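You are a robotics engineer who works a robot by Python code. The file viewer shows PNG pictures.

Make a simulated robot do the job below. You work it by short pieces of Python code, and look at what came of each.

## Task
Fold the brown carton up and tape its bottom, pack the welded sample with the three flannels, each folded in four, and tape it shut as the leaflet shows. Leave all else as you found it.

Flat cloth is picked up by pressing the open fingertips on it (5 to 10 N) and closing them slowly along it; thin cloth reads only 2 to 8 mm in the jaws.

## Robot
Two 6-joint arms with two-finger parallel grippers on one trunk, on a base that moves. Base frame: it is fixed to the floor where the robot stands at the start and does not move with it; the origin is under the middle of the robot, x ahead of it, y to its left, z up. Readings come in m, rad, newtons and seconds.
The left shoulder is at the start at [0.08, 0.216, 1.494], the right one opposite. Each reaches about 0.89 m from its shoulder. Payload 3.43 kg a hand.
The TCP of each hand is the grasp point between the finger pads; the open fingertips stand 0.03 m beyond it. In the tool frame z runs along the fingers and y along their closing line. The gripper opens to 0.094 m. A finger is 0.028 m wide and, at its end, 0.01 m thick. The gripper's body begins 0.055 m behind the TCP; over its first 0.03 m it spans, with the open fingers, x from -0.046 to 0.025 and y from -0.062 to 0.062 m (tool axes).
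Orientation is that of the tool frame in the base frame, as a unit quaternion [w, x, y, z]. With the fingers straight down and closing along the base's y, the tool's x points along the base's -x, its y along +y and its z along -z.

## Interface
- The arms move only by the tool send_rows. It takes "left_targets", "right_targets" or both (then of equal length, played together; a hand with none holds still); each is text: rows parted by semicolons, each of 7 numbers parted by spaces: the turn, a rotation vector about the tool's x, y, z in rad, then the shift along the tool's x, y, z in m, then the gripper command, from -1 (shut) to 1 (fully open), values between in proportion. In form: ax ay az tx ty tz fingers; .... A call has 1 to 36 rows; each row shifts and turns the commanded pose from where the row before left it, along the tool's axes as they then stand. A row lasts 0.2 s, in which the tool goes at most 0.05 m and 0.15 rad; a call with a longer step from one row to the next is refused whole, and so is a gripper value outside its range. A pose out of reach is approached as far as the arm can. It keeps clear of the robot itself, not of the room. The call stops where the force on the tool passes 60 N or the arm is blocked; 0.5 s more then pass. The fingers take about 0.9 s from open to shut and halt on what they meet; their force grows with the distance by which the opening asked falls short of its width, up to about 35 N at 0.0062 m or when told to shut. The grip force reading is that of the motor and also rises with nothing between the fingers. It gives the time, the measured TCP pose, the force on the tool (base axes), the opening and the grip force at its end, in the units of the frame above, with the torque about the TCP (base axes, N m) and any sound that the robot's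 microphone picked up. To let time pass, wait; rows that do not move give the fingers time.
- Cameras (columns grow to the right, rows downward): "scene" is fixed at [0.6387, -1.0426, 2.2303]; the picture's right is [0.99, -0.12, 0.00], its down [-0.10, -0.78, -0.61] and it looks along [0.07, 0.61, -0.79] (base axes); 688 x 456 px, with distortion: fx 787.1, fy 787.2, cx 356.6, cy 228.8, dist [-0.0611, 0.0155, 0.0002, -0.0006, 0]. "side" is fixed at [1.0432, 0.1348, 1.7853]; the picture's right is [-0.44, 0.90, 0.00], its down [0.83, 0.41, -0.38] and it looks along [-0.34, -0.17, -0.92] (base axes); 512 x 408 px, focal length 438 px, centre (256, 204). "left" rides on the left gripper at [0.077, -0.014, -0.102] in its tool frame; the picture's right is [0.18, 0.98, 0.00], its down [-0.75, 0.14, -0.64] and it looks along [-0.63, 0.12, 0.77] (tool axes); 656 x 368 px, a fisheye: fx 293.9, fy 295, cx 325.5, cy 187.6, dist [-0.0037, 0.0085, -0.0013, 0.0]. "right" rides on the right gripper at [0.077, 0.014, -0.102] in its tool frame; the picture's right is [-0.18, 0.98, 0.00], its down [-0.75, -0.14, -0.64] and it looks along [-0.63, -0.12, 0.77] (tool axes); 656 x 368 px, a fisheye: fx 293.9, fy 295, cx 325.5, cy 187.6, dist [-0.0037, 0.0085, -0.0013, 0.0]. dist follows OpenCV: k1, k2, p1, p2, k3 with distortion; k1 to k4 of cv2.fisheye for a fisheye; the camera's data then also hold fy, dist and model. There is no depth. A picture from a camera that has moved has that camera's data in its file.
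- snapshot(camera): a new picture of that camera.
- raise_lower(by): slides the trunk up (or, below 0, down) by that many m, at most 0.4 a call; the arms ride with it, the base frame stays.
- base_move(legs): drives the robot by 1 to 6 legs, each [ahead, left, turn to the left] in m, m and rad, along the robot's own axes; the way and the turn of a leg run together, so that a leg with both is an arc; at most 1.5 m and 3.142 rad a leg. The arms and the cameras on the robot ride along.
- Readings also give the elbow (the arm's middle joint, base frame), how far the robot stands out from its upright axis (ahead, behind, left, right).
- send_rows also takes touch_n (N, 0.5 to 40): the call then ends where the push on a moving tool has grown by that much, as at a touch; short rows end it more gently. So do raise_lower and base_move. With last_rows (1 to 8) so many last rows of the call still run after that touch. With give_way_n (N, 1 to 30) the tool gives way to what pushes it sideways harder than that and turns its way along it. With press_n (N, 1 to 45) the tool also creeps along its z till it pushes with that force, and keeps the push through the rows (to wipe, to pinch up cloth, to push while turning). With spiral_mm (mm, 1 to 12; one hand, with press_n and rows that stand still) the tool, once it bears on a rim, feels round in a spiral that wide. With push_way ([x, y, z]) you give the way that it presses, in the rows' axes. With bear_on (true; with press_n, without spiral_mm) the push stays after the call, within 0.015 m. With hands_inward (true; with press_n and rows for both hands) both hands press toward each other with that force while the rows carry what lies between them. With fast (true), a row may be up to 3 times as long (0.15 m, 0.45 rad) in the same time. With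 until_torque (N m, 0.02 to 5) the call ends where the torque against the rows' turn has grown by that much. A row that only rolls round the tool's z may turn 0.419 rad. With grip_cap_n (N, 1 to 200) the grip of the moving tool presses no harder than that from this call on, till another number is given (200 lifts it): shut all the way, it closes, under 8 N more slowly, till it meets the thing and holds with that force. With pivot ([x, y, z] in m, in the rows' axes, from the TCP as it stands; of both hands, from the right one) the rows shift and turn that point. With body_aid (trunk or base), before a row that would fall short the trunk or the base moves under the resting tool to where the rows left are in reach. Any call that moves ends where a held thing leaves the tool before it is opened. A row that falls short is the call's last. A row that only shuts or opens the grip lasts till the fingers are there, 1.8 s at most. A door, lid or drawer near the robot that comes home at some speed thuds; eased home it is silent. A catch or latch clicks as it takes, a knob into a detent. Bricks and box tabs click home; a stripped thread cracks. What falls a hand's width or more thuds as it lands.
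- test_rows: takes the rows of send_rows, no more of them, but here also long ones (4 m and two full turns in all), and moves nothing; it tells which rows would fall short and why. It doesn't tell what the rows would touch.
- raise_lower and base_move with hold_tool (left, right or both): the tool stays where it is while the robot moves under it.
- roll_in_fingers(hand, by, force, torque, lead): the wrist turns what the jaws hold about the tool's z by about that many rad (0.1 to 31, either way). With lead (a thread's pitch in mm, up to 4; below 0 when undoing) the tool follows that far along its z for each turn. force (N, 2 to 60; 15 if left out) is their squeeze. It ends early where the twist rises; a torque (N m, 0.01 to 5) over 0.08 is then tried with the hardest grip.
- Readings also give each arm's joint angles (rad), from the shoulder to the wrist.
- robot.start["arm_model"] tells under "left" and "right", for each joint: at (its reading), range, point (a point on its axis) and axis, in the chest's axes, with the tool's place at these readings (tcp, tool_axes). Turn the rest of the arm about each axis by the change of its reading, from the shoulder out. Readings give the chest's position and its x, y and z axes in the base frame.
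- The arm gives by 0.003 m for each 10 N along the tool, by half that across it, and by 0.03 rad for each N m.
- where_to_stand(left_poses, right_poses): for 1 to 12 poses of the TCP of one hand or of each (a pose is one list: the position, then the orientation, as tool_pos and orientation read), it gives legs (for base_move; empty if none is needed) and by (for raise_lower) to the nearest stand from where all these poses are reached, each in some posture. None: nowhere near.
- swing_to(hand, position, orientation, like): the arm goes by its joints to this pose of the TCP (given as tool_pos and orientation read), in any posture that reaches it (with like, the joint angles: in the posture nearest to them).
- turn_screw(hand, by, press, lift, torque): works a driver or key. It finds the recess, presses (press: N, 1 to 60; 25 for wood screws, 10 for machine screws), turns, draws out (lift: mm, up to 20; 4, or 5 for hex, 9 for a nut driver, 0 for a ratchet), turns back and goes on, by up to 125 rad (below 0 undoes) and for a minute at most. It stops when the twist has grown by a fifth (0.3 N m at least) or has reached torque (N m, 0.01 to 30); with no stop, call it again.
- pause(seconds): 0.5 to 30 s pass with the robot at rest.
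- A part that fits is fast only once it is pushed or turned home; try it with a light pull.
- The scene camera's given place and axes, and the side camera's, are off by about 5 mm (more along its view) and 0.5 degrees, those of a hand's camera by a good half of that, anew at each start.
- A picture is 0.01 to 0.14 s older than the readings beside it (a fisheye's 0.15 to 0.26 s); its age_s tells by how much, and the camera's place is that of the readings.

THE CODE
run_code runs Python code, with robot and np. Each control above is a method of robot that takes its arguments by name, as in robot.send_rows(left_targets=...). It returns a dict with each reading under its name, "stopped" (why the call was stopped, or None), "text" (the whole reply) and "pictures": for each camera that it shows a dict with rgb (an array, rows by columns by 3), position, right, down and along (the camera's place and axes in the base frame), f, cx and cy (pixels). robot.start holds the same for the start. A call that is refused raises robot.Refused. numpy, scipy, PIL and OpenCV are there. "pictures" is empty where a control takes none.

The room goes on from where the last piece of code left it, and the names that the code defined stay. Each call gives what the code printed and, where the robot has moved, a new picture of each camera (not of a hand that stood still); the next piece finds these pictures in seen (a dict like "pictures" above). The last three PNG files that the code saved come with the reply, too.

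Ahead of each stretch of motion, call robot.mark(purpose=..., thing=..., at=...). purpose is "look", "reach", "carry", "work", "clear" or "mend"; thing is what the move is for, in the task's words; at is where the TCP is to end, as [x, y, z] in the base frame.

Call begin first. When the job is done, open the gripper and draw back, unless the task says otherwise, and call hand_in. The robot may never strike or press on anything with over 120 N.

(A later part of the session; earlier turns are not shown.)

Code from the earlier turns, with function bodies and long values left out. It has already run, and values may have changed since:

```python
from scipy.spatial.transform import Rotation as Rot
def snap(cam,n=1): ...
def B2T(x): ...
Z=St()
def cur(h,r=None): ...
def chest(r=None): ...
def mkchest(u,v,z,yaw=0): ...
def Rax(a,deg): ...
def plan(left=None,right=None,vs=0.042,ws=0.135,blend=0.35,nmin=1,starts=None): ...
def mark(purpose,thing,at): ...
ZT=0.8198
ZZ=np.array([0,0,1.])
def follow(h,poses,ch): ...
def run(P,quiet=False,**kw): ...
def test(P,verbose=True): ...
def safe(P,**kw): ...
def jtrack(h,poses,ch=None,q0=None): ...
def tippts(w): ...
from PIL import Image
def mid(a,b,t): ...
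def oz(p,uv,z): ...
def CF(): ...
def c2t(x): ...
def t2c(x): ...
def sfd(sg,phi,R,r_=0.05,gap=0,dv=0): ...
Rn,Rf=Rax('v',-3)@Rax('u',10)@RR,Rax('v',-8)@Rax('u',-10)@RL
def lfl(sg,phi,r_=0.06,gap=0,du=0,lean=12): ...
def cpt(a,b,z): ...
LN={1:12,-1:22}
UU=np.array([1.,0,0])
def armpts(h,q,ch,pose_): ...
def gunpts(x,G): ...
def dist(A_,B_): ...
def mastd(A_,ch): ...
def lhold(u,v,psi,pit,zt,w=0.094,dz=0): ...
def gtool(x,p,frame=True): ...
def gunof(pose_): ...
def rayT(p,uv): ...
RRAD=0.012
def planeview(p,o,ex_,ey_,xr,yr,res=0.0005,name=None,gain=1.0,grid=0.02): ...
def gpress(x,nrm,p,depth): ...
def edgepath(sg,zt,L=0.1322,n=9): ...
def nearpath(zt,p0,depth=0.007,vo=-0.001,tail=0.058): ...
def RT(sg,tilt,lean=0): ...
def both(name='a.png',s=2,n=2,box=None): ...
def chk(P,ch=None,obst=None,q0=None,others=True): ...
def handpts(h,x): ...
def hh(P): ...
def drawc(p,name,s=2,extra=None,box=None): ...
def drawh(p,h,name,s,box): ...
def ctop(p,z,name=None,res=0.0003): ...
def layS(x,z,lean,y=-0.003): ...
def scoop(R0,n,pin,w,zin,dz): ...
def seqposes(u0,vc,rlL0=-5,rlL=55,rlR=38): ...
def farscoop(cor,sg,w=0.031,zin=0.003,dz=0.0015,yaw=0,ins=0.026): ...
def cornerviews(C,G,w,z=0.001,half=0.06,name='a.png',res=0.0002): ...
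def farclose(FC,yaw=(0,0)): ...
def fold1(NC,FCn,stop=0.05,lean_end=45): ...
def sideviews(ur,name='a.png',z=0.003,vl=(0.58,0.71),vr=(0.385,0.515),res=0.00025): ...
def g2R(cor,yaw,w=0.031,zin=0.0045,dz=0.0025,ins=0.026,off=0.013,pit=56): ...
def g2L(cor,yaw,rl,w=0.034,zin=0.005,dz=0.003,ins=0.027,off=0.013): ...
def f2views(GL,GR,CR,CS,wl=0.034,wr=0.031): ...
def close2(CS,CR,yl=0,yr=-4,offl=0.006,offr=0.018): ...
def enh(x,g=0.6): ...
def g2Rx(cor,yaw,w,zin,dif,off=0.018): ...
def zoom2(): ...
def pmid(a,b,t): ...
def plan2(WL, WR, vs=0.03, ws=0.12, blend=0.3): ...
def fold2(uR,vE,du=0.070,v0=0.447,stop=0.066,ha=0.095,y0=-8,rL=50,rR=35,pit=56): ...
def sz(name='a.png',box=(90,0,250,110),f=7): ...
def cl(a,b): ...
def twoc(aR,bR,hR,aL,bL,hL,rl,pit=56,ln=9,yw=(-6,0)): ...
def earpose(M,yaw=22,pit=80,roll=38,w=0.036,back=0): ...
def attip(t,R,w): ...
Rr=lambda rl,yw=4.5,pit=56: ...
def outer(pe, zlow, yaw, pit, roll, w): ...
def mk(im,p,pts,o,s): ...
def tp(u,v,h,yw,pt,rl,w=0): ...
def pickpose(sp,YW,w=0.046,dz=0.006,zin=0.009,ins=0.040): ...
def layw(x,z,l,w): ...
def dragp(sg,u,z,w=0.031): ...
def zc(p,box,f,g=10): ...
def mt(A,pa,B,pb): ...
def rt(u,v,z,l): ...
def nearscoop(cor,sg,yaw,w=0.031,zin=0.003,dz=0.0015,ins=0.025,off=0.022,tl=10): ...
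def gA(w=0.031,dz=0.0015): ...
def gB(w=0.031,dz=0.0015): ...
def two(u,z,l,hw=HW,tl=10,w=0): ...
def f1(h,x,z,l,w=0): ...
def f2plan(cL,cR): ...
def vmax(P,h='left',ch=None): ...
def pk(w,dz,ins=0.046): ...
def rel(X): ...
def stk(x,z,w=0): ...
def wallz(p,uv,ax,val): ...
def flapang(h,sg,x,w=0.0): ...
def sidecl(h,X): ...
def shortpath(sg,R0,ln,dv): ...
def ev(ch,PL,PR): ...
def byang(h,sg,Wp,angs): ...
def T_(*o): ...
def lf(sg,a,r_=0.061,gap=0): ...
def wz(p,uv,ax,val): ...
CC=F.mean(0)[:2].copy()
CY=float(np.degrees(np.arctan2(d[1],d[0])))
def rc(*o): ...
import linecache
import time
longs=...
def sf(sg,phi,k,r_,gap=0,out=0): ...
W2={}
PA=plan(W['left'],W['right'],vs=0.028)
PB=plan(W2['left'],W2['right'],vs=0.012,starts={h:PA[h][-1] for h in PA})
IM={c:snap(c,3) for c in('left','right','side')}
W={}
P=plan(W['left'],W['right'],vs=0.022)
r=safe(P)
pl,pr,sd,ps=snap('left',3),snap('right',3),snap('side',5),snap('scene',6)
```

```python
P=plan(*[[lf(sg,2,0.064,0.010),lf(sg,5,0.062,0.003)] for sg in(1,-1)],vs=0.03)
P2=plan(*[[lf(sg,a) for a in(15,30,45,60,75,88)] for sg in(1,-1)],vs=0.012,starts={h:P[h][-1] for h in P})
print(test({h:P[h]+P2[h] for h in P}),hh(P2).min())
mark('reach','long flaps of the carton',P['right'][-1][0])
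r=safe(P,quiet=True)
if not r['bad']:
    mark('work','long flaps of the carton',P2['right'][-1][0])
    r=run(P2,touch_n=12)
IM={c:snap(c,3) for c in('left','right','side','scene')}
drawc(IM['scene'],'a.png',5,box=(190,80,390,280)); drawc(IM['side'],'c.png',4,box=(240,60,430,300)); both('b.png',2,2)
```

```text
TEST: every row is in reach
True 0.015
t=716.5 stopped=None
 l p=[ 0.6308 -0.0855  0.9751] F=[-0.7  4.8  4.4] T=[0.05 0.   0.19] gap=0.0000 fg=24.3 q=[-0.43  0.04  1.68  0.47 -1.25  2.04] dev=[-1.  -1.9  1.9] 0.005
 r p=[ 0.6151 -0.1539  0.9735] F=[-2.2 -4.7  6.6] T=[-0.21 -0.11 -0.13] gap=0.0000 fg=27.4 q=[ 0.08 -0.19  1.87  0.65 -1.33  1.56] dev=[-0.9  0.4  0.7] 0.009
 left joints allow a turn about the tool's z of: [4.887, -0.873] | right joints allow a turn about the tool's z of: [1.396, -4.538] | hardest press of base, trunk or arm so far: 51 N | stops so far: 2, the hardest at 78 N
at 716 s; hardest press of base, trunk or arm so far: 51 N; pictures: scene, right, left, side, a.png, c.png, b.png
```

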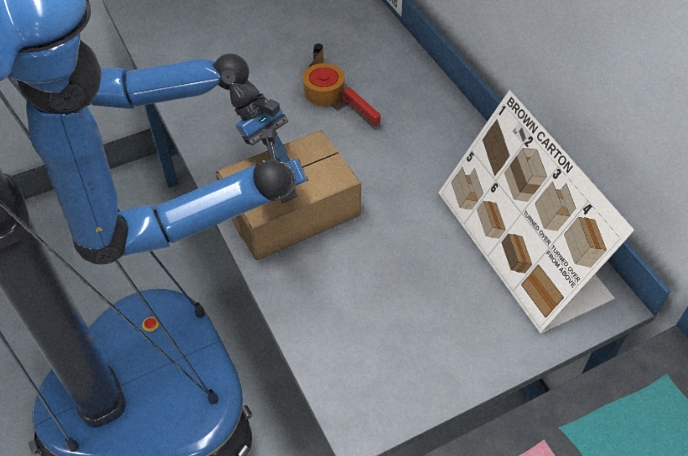

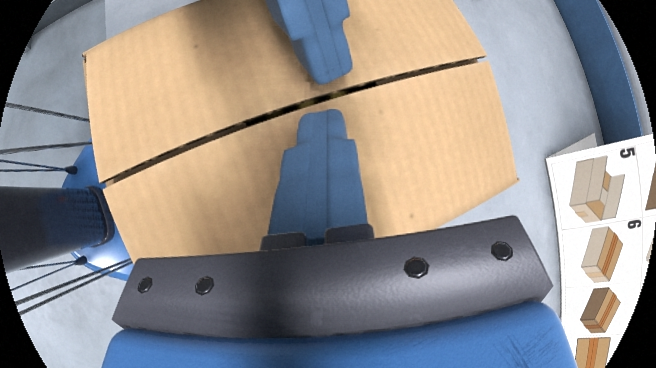

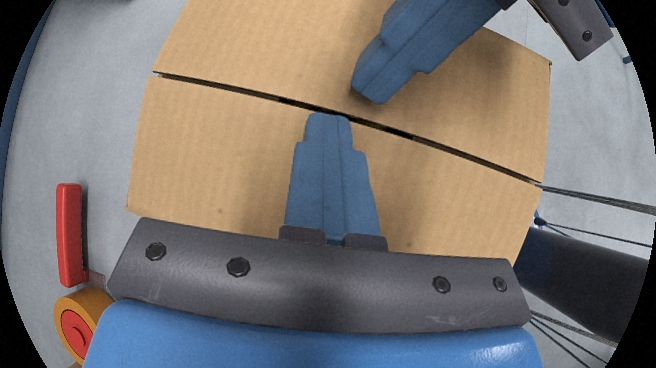

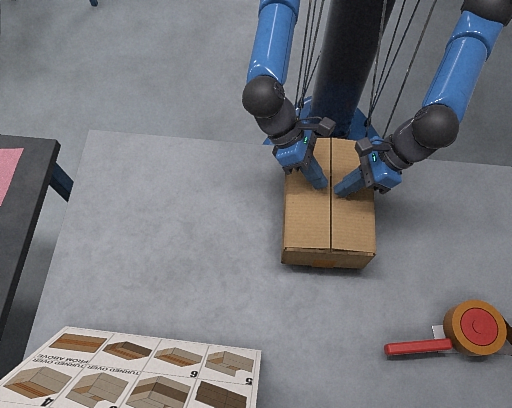

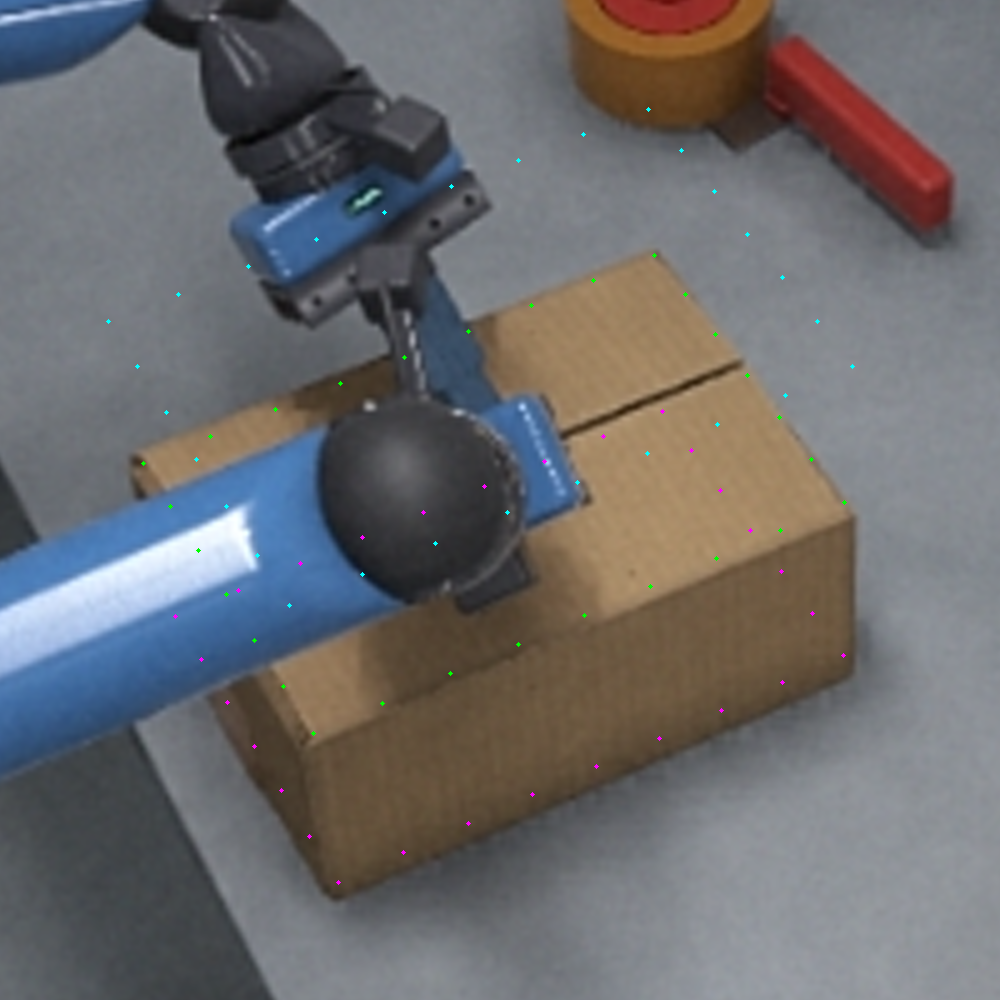

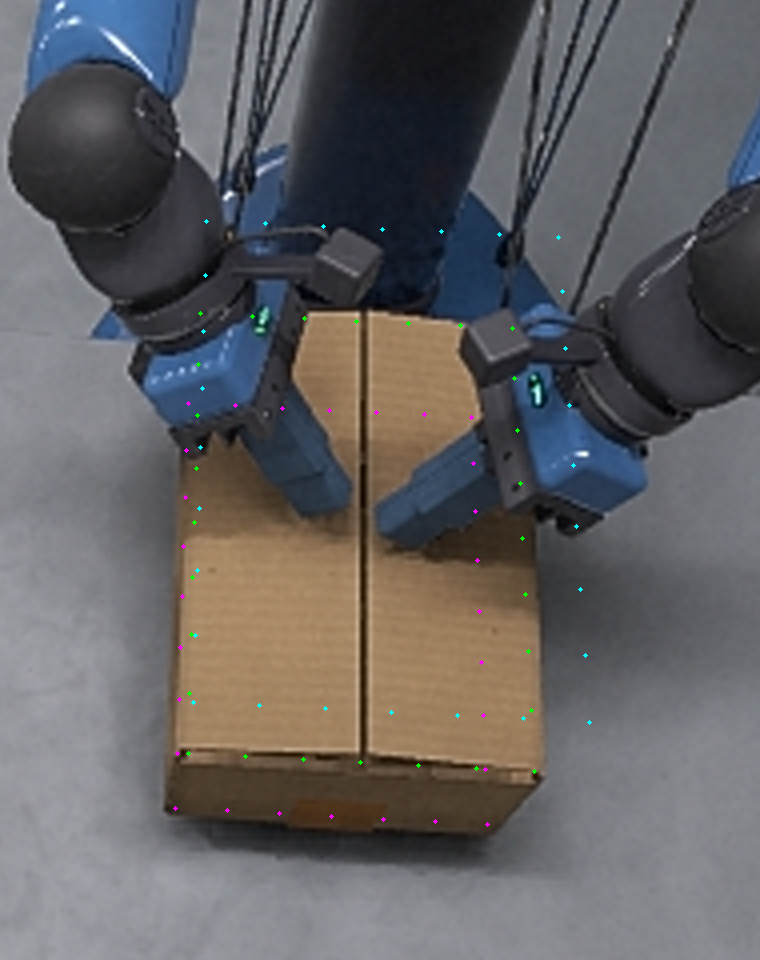

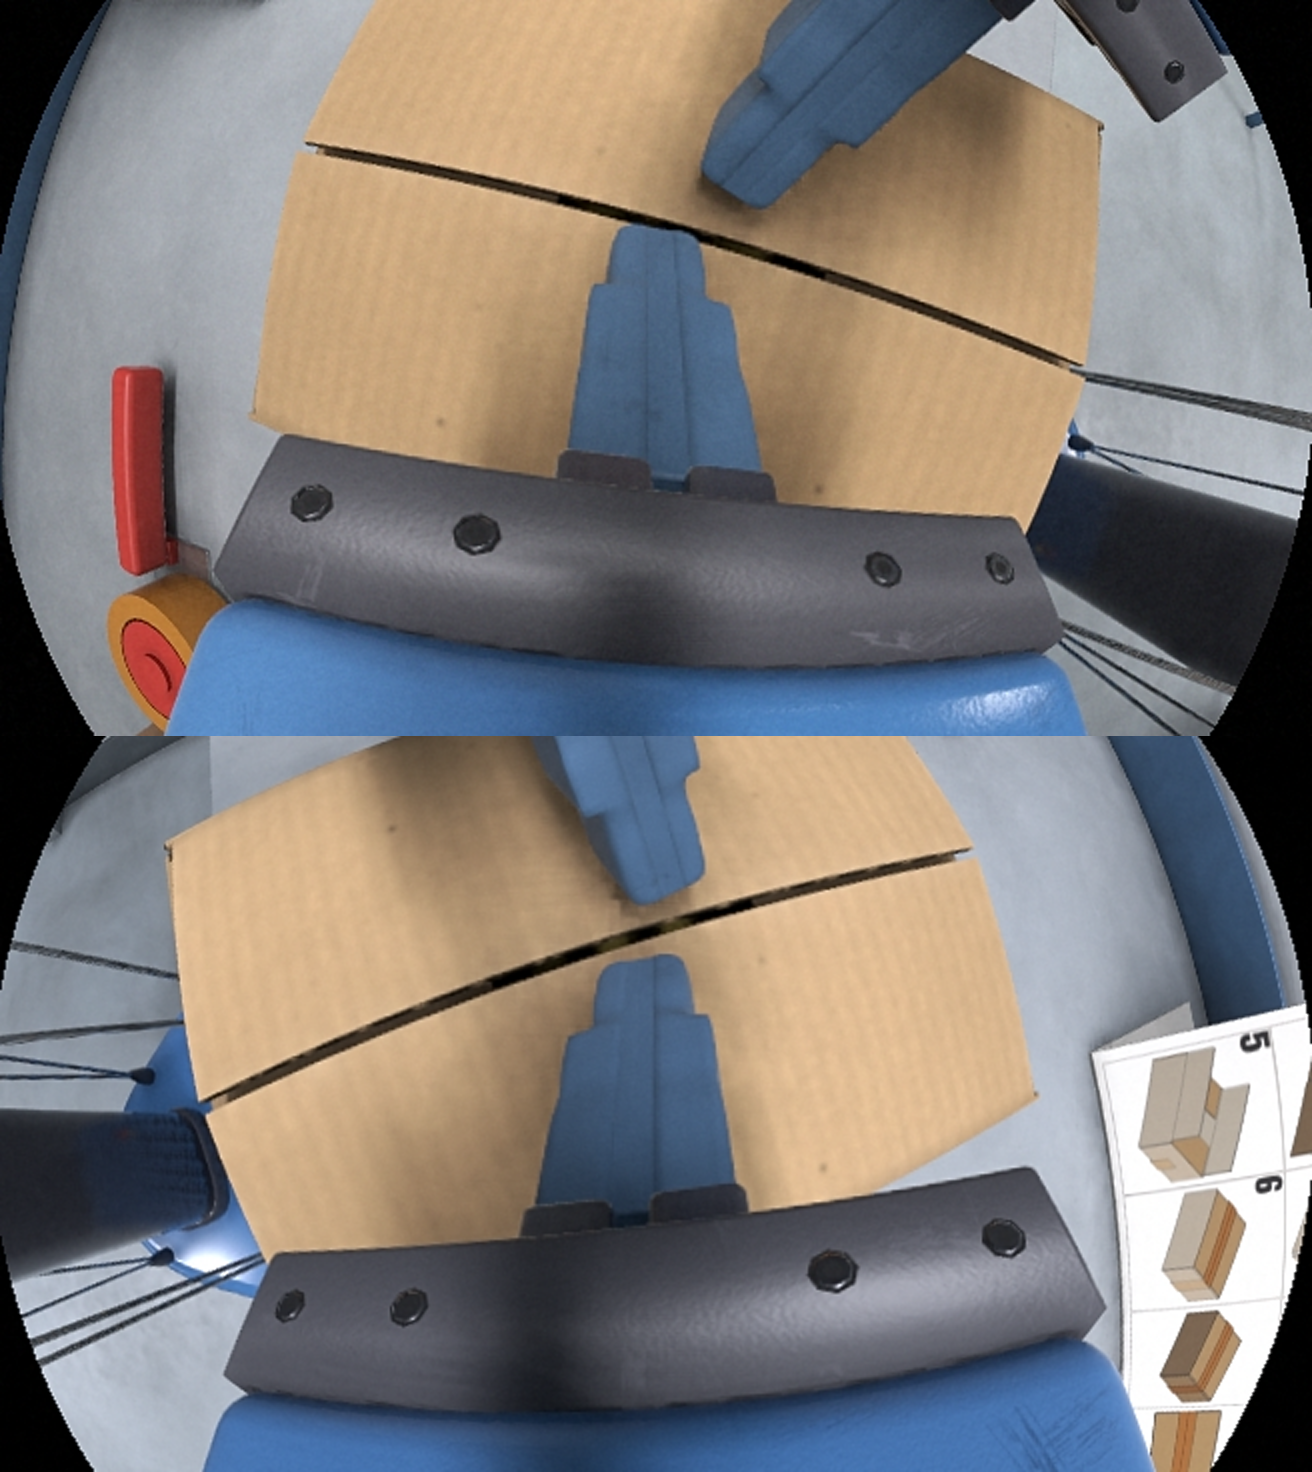

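```python
closedIM=dict(IM)
import re
def fld(t,k):
    m=re.search(re.escape(k)+r'[^\[\n]*\[([^\]]*)\]',t); return np.array([float(x) for x in m.group(1).replace(',',' ').split()]) if m else None
print(Z.log[-1][:2500])
```

```text
time_s: 716.5
left_tool_pos: [0.6211, 0.1394, 0.9751]
left_orientation: [0.088, 0.807, -0.495, 0.31]
left_wrist_force: [-2.3, 4.3, 4.4]
left_torque: [0.05, 0.02, 0.19]
left_finger_gap: 0.0
left_finger_force: 24.3
left_joint angles: [-0.429, 0.038, 0.0, 1.676, 0.471, -1.248, 2.04]
left_elbow: [0.218, 0.246, 1.129]
right_tool_pos: [0.6302, 0.0698, 0.9735]
right_orientation: [-0.154, 0.562, 0.745, 0.323]
right_wrist_force: [-0.4, -5.2, 6.6]
right_torque: [-0.16, -0.18, -0.13]
right_finger_gap: 0.0
right_finger_force: 27.4
right_joint angles: [0.077, -0.188, 0.0, 1.873, 0.646, -1.326, 1.559]
right_elbow: [0.299, -0.161, 1.127]
left joints allow a turn about the tool's z of: [4.887, -0.873]
right joints allow a turn about the tool's z of: [1.396, -4.538]
trunk travel left (down, up): [-0.821, 0.019]
robot x, y, heading: [0.1746, 0.0193, 0.383]
stands out: [0.5, 0.37, 0.38, 0.37]
chest position: [0.173, 0.0179, 1.4897]
chest axes: [[0.9267, 0.3757, 0.0007], [-0.3757, 0.9267, -0.0001], [-0.0006, -0.0002, 1.0]]
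hardest press of base, trunk or arm so far: 51 N
stops so far: 2, the hardest at 78 N
at 716 s; hardest press of base, trunk or arm so far: 51 N; pictures: none, as the robot has not moved
```

```python
for t in Z.log:
    if 'time_s' not in t: continue
    tt=float(t.split('time_s:')[1].split()[0])
    if 118<tt<215:
        pr_=fld(t,'right_tool_pos'); qr=fld(t,'right_orientation')
        if pr_ is None: continue
        R=RT.T@Rot.from_quat(np.r_[qr[1:],qr[0]]).as_matrix(); x,G=gunof((B2T(pr_),R))
        pit=np.degrees(np.arctan2(G[2,0],-G[0,0]*np.cos(0.21)-G[1,0]*np.sin(0.21)))
        known=('time_s','left_','right_','trunk travel','stands out','chest ','left joints','right joints','hardest','stops so','robot x')
        ex_=[l for l in t.split('\n') if l.strip() and not l.startswith(known)]
        lp=fld(t,'left_tool_pos')
        print('%.1f roll'%tt,x.round(4),'p%.0f'%pit,'F',B2T(fld(t,'right_wrist_force')).round(1),'| L',None if lp is None else B2T(lp).round(4),None if lp is None else B2T(fld(t,'left_wrist_force')).round(1),'base',B2T(fld(t,'chest position')).round(3),ex_)
```

```text
118.6 roll [ 0.6582 -0.1811  1.2613] p-71 F [-1.7  1.6  0.2] | L [ 0.5906 -0.0799  1.1555] [-0.1  0.4  0.5] base [ 0.032 -0.169  1.461] []
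119.8 roll [ 0.657  -0.167   1.2025] p-68 F [ 1.1 -1.   1. ] | L [ 0.5995 -0.0899  1.0967] [0.3 0.5 0.2] base [ 0.031 -0.17   1.461] []
124.8 roll [ 0.6365 -0.0704  1.1514] p-65 F [ 0.  -4.5  6.9] | L [ 0.617 -0.177  1.063] [0.2 3.8 3.6] base [ 0.03  -0.17   1.461] []
128.4 roll [ 0.7733 -0.4436  1.1539] p-6 F [-1.2  0.8 -0.1] | L [ 0.5594 -0.1491  1.1605] [0.6 1.1 0. ] base [ 0.031 -0.169  1.461] []
134.4 roll [0.9101 0.3155 0.8485] p-0 F [-2.   0.2  1.5] | L [0.5686 0.3733 1.1606] [-0.8  0.7 -0.4] base [ 0.217 -0.022  1.461] []
135.7 roll [0.9102 0.314  0.9168] p3 F [-1.1 -0.7 -5.3] | L [0.5696 0.3736 1.1603] [-1.   0.6  0.5] base [ 0.219 -0.022  1.461] []
142.9 roll [0.701  0.4149 1.0518] p106 F [ 1.7  0.6 -2.6] | L [0.495  0.26   1.1507] [0.2 0.2 0.4] base [ 0.218 -0.021  1.461] []
147.3 roll [ 0.787  -0.171   0.9641] p115 F [-0.4  1.  -2.3] | L [ 0.5446 -0.2091  1.1242] [-0.9  1.1 -0.2] base [ 0.176 -0.311  1.461] []
150.8 roll [ 0.7862 -0.1717  0.965 ] p115 F [-0.6  0.7 -2.5] | L [ 0.5441 -0.2111  1.0561] [-1.1 -3.4 12.2] base [ 0.175 -0.312  1.461] []
152.2 roll [ 0.7703 -0.1691  0.9639] p113 F [ 4.9  1.3 -3.1] | L [ 0.5444 -0.2105  1.0554] [-1.1 -3.  11.3] base [ 0.176 -0.312  1.461] []
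156.6 roll [ 0.7079 -0.1822  1.0355] p60 F [2.9 0.1 2.2] | L [ 0.5439 -0.2099  1.0541] [-0.6 -1.1  7.2] base [ 0.175 -0.312  1.461] ['heard: rip, rip']
159.9 roll [ 0.7069 -0.1831  1.0338] p128 F [-1.2  0.5  2.5] | L [ 0.5438 -0.21    1.054 ] [-0.7 -1.6  6.9] base [ 0.175 -0.312  1.461] []
165.5 roll [ 0.7112 -0.1878  1.0376] p160 F [4.3 1.6 5.5] | L [ 0.5453 -0.2146  1.0541] [-0.7  0.5  1.2] base [ 0.238 -0.384  1.461] ['heard: snap']
168.6 roll [ 0.7831 -0.1752  0.9649] p140 F [ 0.7  0.6 -2.5] | L [ 0.5457 -0.2142  1.0542] [-0.4  0.5  0.8] base [ 0.238 -0.384  1.461] []
170.3 roll [ 0.7705 -0.1761  0.9605] p139 F [ 6.3  1.  -1.7] | L [ 0.5466 -0.2146  1.0538] [-0.6  0.3 11.4] base [ 0.239 -0.384  1.461] []
172.1 roll [ 0.7656 -0.1757  0.9857] p138 F [ 4.4  0.9 -4.8] | L [ 0.5463 -0.2145  1.0538] [-0.7  0.2 11.4] base [ 0.239 -0.384  1.461] ['heard: rip']
176.8 roll [ 0.7057 -0.1848  1.0351] p60 F [1.9 0.6 5.6] | L [ 0.5448 -0.215   1.0538] [-0.7  0.3 10.3] base [ 0.237 -0.385  1.461] ['heard: rip, rip, rip']
179.2 roll [ 0.704  -0.1849  1.0349] p60 F [1.6 1.  5.3] | L [ 0.5863 -0.1287  1.0541] [-1.5 -0.3 14.3] base [ 0.236 -0.385  1.462] ['heard: rip']
187.9 roll [ 0.4918 -0.229   0.9616] p-23 F [-2.4 -0.7 -0.9] | L [ 0.5882 -0.1275  1.0545] [ 0.1 -0.5  4. ] base [ 0.064 -0.419  1.461] ['heard: rip, rip']
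191.3 roll [ 0.4911 -0.2298  0.9641] p69 F [-4.7 -1.  -2.4] | L [ 0.5872 -0.1283  1.0543] [-1.5 -0.7  9.2] base [ 0.063 -0.42   1.461] []
192.9 roll [ 0.4919 -0.2307  0.9654] p72 F [-10.2  -1.8   3.7] | L [ 0.5863 -0.1278  1.0541] [-1.7 -0.5 16. ] base [ 0.061 -0.421  1.461] []
194.0 roll [ 0.5    -0.2296  0.9838] p67 F [-2.6  0.4 -4.4] | L [ 0.5875 -0.1273  1.0541] [-0.8 -0.2 16.8] base [ 0.062 -0.42   1.461] ['heard: snap']
201.5 roll [ 0.8105 -0.1648  1.1331] p-15 F [-0.2  0.4 -2.2] | L [0.295  0.0619 1.025 ] [-2.   1.2  0.3] base [ 0.065 -0.419  1.461] []
208.3 roll [0.9096 0.3154 0.8514] p-0 F [-1.6 -0.  -4.2] | L [0.3787 0.4856 1.0248] [-0.3  1.7 -1.8] base [ 0.217 -0.022  1.461] []
at 716 s; hardest press of base, trunk or arm so far: 51 N; pictures: none, as the robot has not moved
```

```python
ps=snap('scene',12); sd=snap('side',10); pl=snap('left',4); pr=snap('right',4)
Image.fromarray(np.clip(zc(ps,(295,35,390,135),10)*1.3,0,255).astype(np.uint8)).save('a.png')
Qc=CF()[0]
planeview(sd,cpt(0.1325,0,0.937),Qc[:,1],ZZ,(-0.11,0.11),(-0.13,0.02),0.00025,'b.png',1.8,0.02)
Image.fromarray(np.vstack([zc(pl,(0,0,330,368),2.5,20)[:,:820],zc(pr,(330,0,656,368),2.5,20)[:,:820] if False else zc(pl,(326,0,656,368),2.5,20)[:,:820]])).save('c.png')
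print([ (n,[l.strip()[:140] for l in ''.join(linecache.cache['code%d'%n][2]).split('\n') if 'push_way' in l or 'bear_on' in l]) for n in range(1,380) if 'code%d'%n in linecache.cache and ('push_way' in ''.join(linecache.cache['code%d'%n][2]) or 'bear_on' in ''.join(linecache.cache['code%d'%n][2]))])
print('leaflet top L',T_((sd,(260,349.5)),(ps,(510,90))),'bottom L',oz(ps,(438.5,193),ZT),oz(sd,(247,327),ZT),'bottom R',oz(ps,(542,332),ZT),oz(sd,(66,327),ZT))
```

```text
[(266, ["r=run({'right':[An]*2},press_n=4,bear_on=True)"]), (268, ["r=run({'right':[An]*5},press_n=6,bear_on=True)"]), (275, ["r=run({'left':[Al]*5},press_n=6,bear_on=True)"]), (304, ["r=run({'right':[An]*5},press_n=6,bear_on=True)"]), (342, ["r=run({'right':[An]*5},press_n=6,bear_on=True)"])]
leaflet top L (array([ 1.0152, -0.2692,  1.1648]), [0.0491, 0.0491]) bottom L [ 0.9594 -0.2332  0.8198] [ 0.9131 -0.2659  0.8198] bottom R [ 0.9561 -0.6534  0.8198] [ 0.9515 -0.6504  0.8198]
at 716 s; hardest press of base, trunk or arm so far: 51 N; pictures: a.png, b.png, c.png
```

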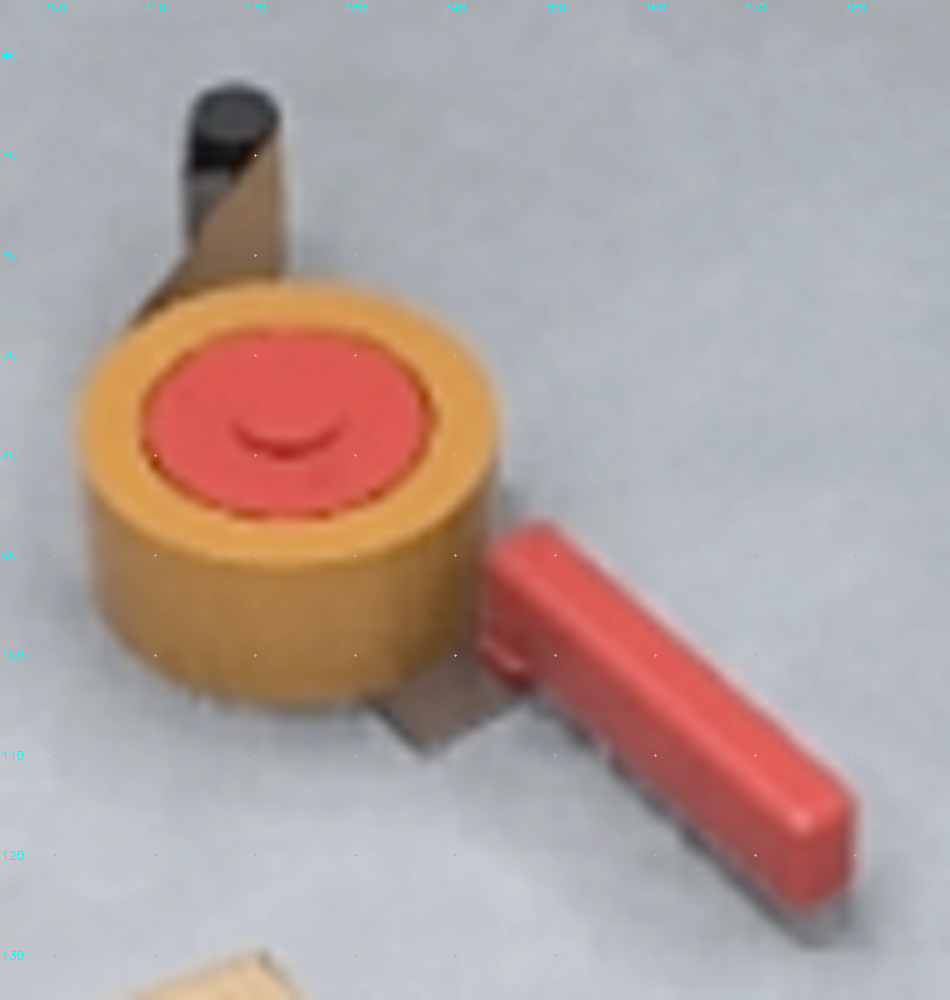

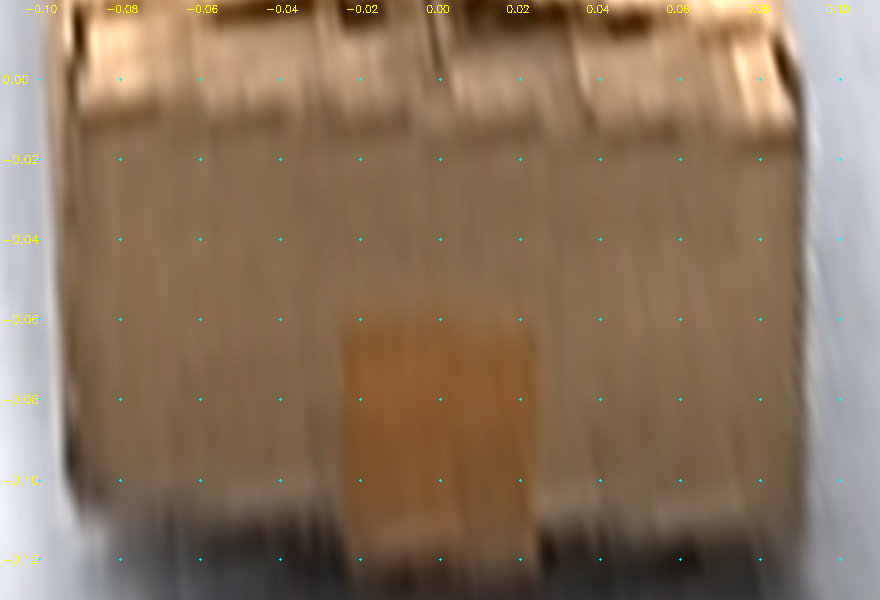

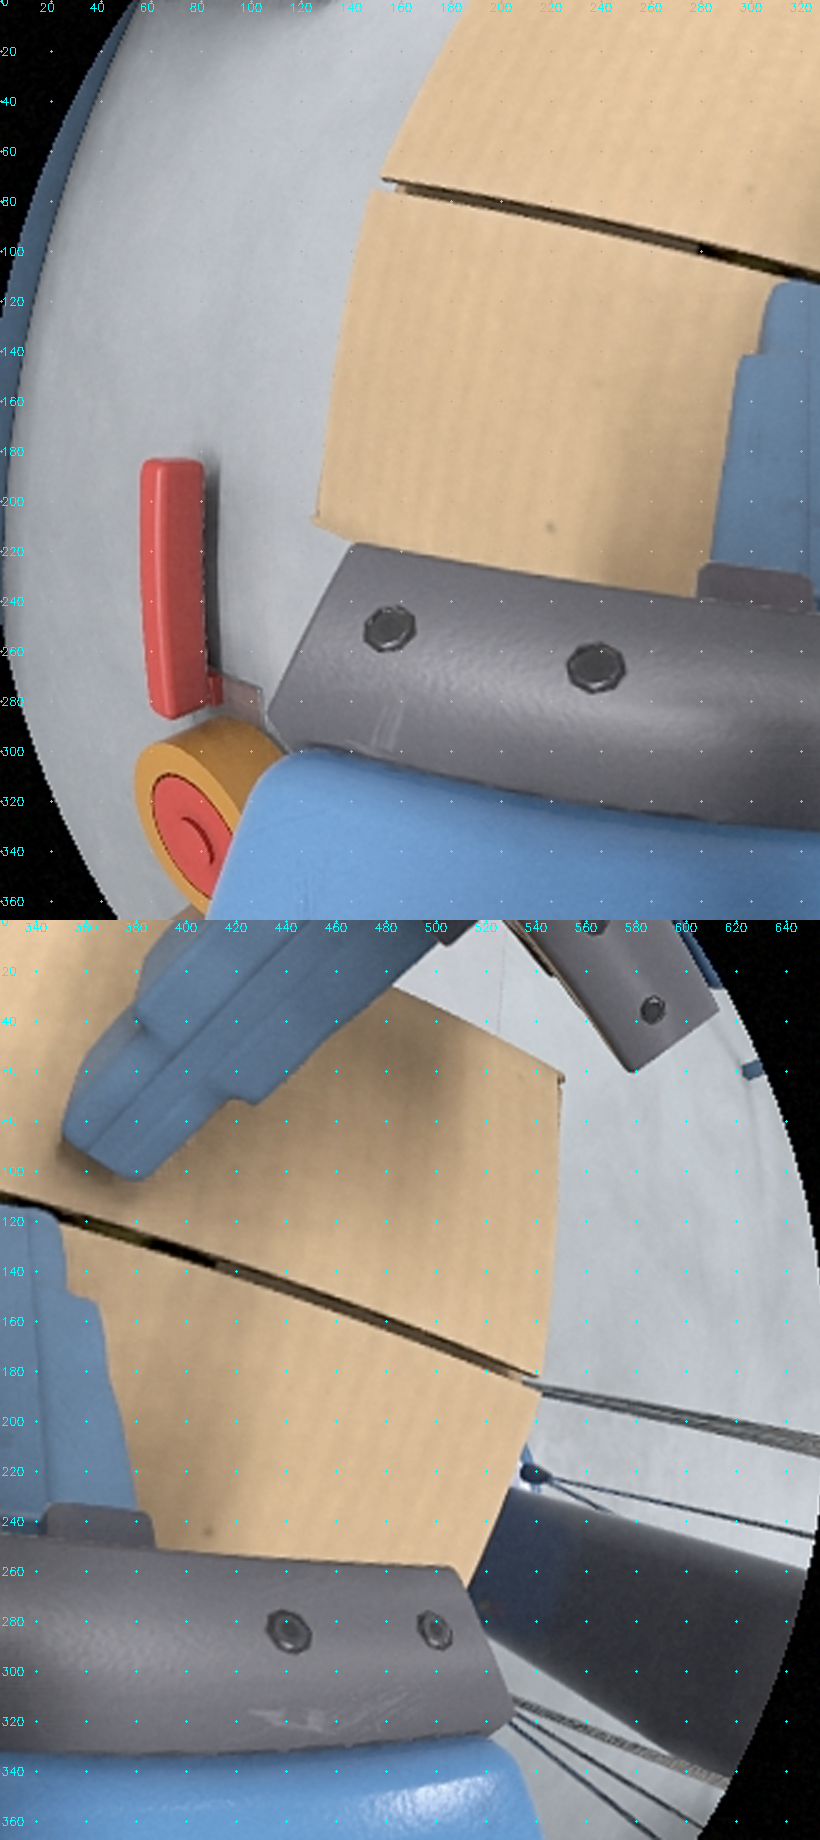

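```python
A=np.hstack([zc(pl,(130,50,180,100),10,10),zc(pl,(515,160,565,210),10,10)]); B=np.hstack([zc(pr,(460,35,510,85),10,10),zc(pr,(80,160,130,210),10,10)])
Image.fromarray(np.vstack([A,B])).save('a.png')
Image.fromarray(np.hstack([zc(sd,(275,130,385,275),6,10),np.pad(zc(ps,(300,120,370,225),8,10),((0,30),(0,0),(0,0)))])).save('b.png')
for h in('left','right'):
    p,R=t2c(cur(h)); X=p+tippts(0)@R.T; print(h,X[np.argmin(X[:,2])].round(4))
```

```text
left [-0.0002  0.0269  0.9425]
right [-0.0134 -0.0281  0.9414]
at 716 s; hardest press of base, trunk or arm so far: 51 N; pictures: a.png, b.png
```

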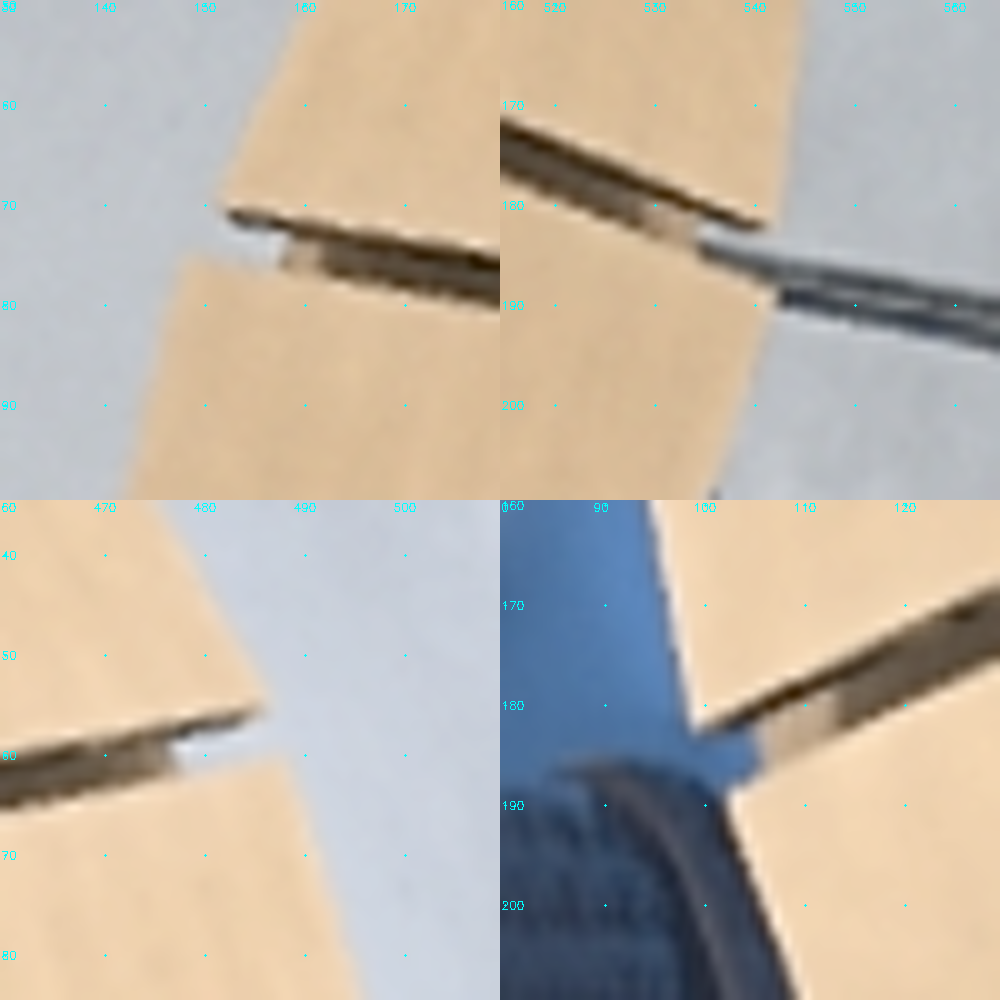

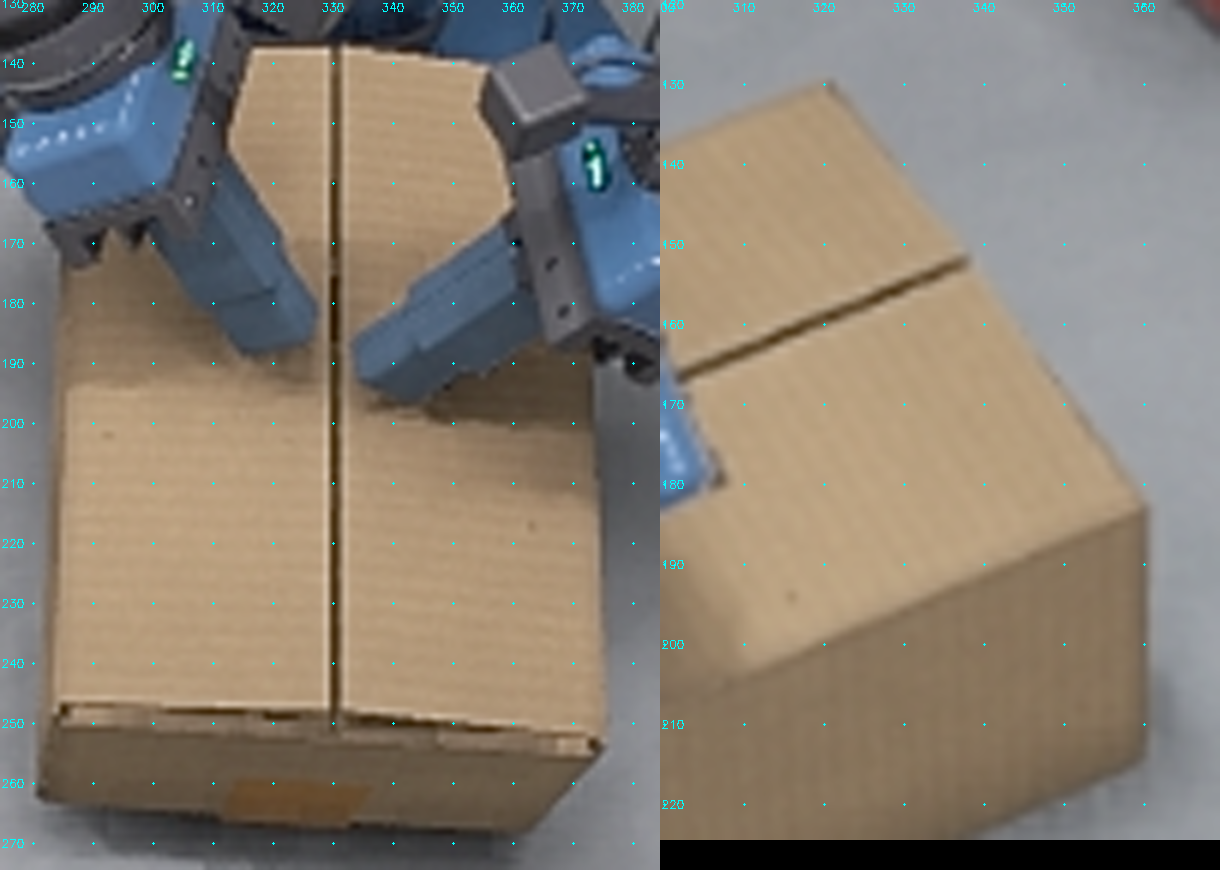

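```python
FL=T_((pl,(148.2,75)),(pr,(486.3,55)),(sd,(331.6,247.6)),(ps,(337.8,151.0))); FR=T_((pl,(151.5,70)),(pr,(488,60)),(sd,(329.1,247.5)),(ps,(338.8,152.8)))
NL=T_((pl,(542.5,188.5)),(pr,(98.7,182.6)),(sd,(331.8,137.2))); NR=T_((pl,(542.3,182)),(pr,(102,188.7)),(sd,(329.3,137.2)))
for a in(FL,FR,NL,NR): print(a[0].round(4),a[1])
f_=(FL[0]+FR[0])/2; n_=(NL[0]+NR[0])/2; d=f_-n_; print((f_+n_)/2,np.degrees(np.arctan2(d[1],d[0])),np.linalg.norm(d))
print('hand cams only',T_((pl,(149.8,72.5)),(pr,(487.1,57.5))),T_((pl,(542.4,185.2)),(pr,(100.3,185.6))))
print('far wall top edge', wallz(sd,(330.2,252.3),2,0.934), wallz(pl,(157.8,74.5),2,0.934), wallz(pr,(477,60),2,0.934),'near',wallz(pl,(534,184),2,0.934),wallz(pr,(105.3,184.5),2,0.934))
print('leaflet',[T_((sd,a),(ps,b)) for a,b in(((260,350),(510,90)),((260,350),(438.5,193)),((66,327),(542,332)))])
Image.fromarray(np.hstack([zc(sd,(0,300,300,408),3.3,20)])).save('a.png')
Image.fromarray(zc(ps,(420,70,680,350),3.5,20)).save('b.png')
```

```text
[ 0.7584 -0.1117  0.9458] [0.0012, 0.0006, 0.0008, 0.0001]
[ 0.7585 -0.1159  0.9446] [0.0008, 0.0011, 0.0002, 0.0005]
[ 0.5077 -0.1201  0.9512] [0.0001, 0.0004, 0.0004]
[ 0.5075 -0.1243  0.9493] [0.0003, 0.0007, 0.0008]
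[ 0.633  -0.118   0.9477] 1.922814996902175 0.251030710523098
hand cams only (array([ 0.7548, -0.114 ,  0.9487]), [0.0004, 0.0004]) (array([ 0.5078, -0.1221,  0.9506]), [0.0003, 0.0003])
far wall top edge [0.1325 0.0009 0.934 ] [ 0.1277 -0.0037  0.934 ] [0.1265 0.0021 0.934 ] near [-0.1303  0.0004  0.934 ] [-0.1314  0.0059  0.934 ]
leaflet [(array([ 1.0156, -0.269 ,  1.1643]), [0.0489, 0.0489]), (array([ 0.9576, -0.2343,  0.8222]), [0.0007, 0.0007]), (array([ 0.9536, -0.6521,  0.8199]), [0.0027, 0.0027])]
at 716 s; hardest press of base, trunk or arm so far: 51 N; pictures: a.png, b.png
```

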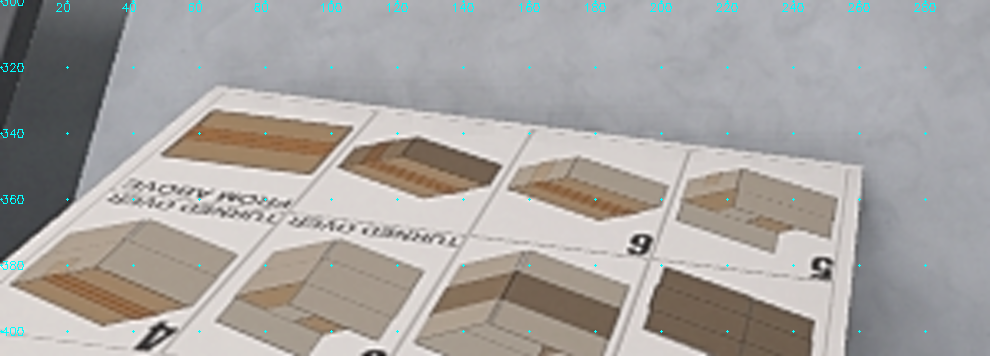

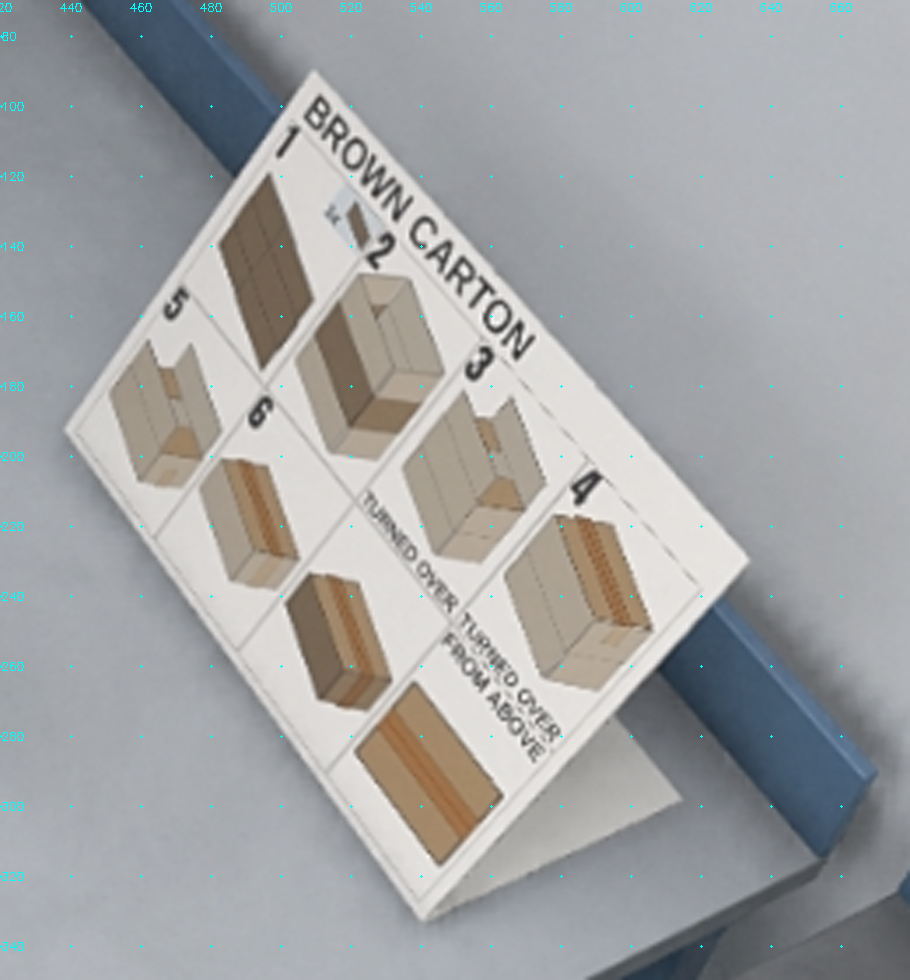

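```python
CC=np.array([0.633,-0.118]); CY=2.2; zt=0.9375; Q=CF()[0]
c_,d_=rayT(ps,(510,89.5)); t_=(-0.234-c_[1])/d_[1]; LT=c_+t_*d_; print('leaflet top',LT)
leaf=np.array([[0.956+(LT[0]-0.956)*t,v,ZT+(LT[2]-ZT)*t,0.003] for t in np.linspace(0,1,12) for v in np.linspace(-0.655,-0.234,16)])
def farpath(zt,vo=0.0,tail=0.057):
    E=edgepath(1,zt)
    return [gpress([0.1442,vo,zt-tail],UU,140,0.007),gpress([0.1442,vo,zt-0.035],UU,139,0.007),gpress([0.1442,vo,zt-0.018],UU,136,0.005)]+[gpress(x+[0,vo,0],nr,p_,d_) for (x,nr),p_,d_ in zip(E,np.linspace(131,72,len(E)),np.linspace(0.005,0.0028,len(E)))]+[gpress([0.08,vo,zt+RRAD],ZZ,61,0.003)]
SEQ1=[gtool([0.175,0,zt+0.03],135),gtool([0.162,0,zt-0.057],140)]+farpath(zt)[::2]+farpath(zt)[-1:]
def cutp(zt,vo=0):
    return [gpress([-0.1442,vo,zt-z_],-UU,p_,d_) for p_,z_,d_ in((0,0.055,0.003),(22,0.05,0.001),(44,0.043,0.001),(60,0.038,0.001),(66,0.036,0.004))]
La=lambda dz:c2t(lhold(-0.075,-0.002,40,45,zt,dz=dz)); Lb=lambda dz,u_=-0.02,v_=0.066,psi=84:c2t(lhold(u_,v_,psi,45,zt,dz=dz))
tedge=np.array([[u,v,z,0.0] for u in(0.462,0.49) for v in np.arange(-0.6,0.3,0.02) for z in(ZT,ZT-0.03)])
def evst(ch,RS,LS,Ls):
    m,Qr=follow('right',[x[:2] for x in RS],ch)
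    if m<0.05: return None
    ml,Ql=follow('left',[x[:2] for x in LS],ch)
    if ml<0.05: return None
    c1=c2=c3=c4=9
    B_=armpts('left',Ql[Ls],ch,LS[Ls])
    for x,q in zip(RS,Qr):
        A_=armpts('right',q,ch,x); gp=gunpts(*gunof(x)); AG=np.vstack([A_[8:],gp])
        c1=min(c1,dist(np.vstack([A_,gp]),B_[:17])); c2=min(c2,mastd(AG,ch)); c3=min(c3,dist(AG,leaf)); c4=min(c4,dist(A_,tedge))
    return m,ml,c1,c2,c3,c4,Qr[:,1].min(),np.sign(Qr[0,4])
res=[]; t0=time.time()
for bu in(0.20,0.22,0.24):
  for bv in np.arange(-0.32,-0.15,0.03):
    for yw in(18,22,26,30,34,38):
      for z in(1.31,1.34,1.375,1.41):
        e1=evst(mkchest(bu,bv,z,np.radians(yw)),SEQ1,[La(0.08),La(0),Lb(0)],1)
        if not e1: continue
        for back in(0.15,0.17,0.19,0.21):
            st=gpress([0.08-back,0,zt+RRAD],ZZ,61,0.003)
            e2=evst(mkchest(bu-back*Q[0,0],bv-back*Q[1,0],z,np.radians(yw)),[st]+nearpath(zt,60)[::2]+nearpath(zt,60)[-1:]+cutp(zt),[Lb(0)],0)
            if e2: res.append((min(e1[0],e1[1],e2[0],e2[1],e1[2]*4,e2[2]*4,e2[3]*5,e1[4]*5,e2[5]*5,(e2[6]+1.05)*1.5),bu,bv,yw,z,back,e1,e2))
res.sort(key=lambda o:-o[0]); print(time.time()-t0)
for o in res[:10]: print(np.round(o[:6],3),np.round(o[6],2),np.round(o[7],2))
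```

```text
leaflet top [ 1.1126 -0.234   1.0812]
2.7878236770629883
[ 0.116  0.24  -0.23  30.     1.41   0.17 ] [ 0.12  0.14  0.1   0.03  0.04  0.17 -0.45  1.  ] [ 0.18  0.39  0.09  0.02  0.42  0.07 -0.82  1.  ]
[ 0.116  0.24  -0.23  30.     1.41   0.19 ] [ 0.12  0.14  0.1   0.03  0.04  0.17 -0.45  1.  ] [ 0.19  0.26  0.1   0.03  0.43  0.07 -0.78  1.  ]
[ 0.111  0.24  -0.26  34.     1.41   0.17 ] [ 0.18  0.11  0.1   0.04  0.04  0.17 -0.46  1.  ] [ 0.18  0.23  0.08  0.03  0.42  0.07 -0.8   1.  ]
[ 0.092  0.22  -0.23  30.     1.375  0.17 ] [ 0.13  0.09  0.1   0.03  0.04  0.14 -0.35  1.  ] [ 0.1   0.35  0.1   0.03  0.42  0.07 -0.81  1.  ]
[ 0.092  0.22  -0.23  30.     1.375  0.19 ] [ 0.13  0.09  0.1   0.03  0.04  0.14 -0.35  1.  ] [ 0.13  0.23  0.1   0.03  0.43  0.07 -0.76  1.  ]
[ 0.088  0.22  -0.26  38.     1.41   0.15 ] [ 0.1   0.15  0.1   0.02  0.04  0.17 -0.44  1.  ] [ 0.16  0.09  0.09  0.02  0.4   0.07 -0.85  1.  ]
[ 0.088  0.24  -0.29  38.     1.41   0.15 ] [ 0.18  0.09  0.1   0.04  0.04  0.17 -0.47  1.  ] [ 0.14  0.19  0.06  0.02  0.4   0.07 -0.8   1.  ]
[ 0.087  0.24  -0.26  38.     1.41   0.17 ] [ 0.16  0.12  0.1   0.02  0.04  0.17 -0.5   1.  ] [ 0.16  0.09  0.09  0.02  0.42  0.07 -0.84  1.  ]
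[ 0.083  0.24  -0.26  30.     1.41   0.17 ] [ 0.08  0.1   0.1   0.05  0.04  0.17 -0.42  1.  ] [ 0.2   0.37  0.08  0.03  0.42  0.07 -0.76  1.  ]
[ 0.083  0.24  -0.26  30.     1.41   0.19 ] [ 0.08  0.1   0.1   0.05  0.04  0.17 -0.42  1.  ] [ 0.21  0.2   0.08  0.05  0.43  0.07 -0.73  1.  ]
at 716 s; hardest press of base, trunk or arm so far: 51 N; pictures: none, as the robot has not moved
```

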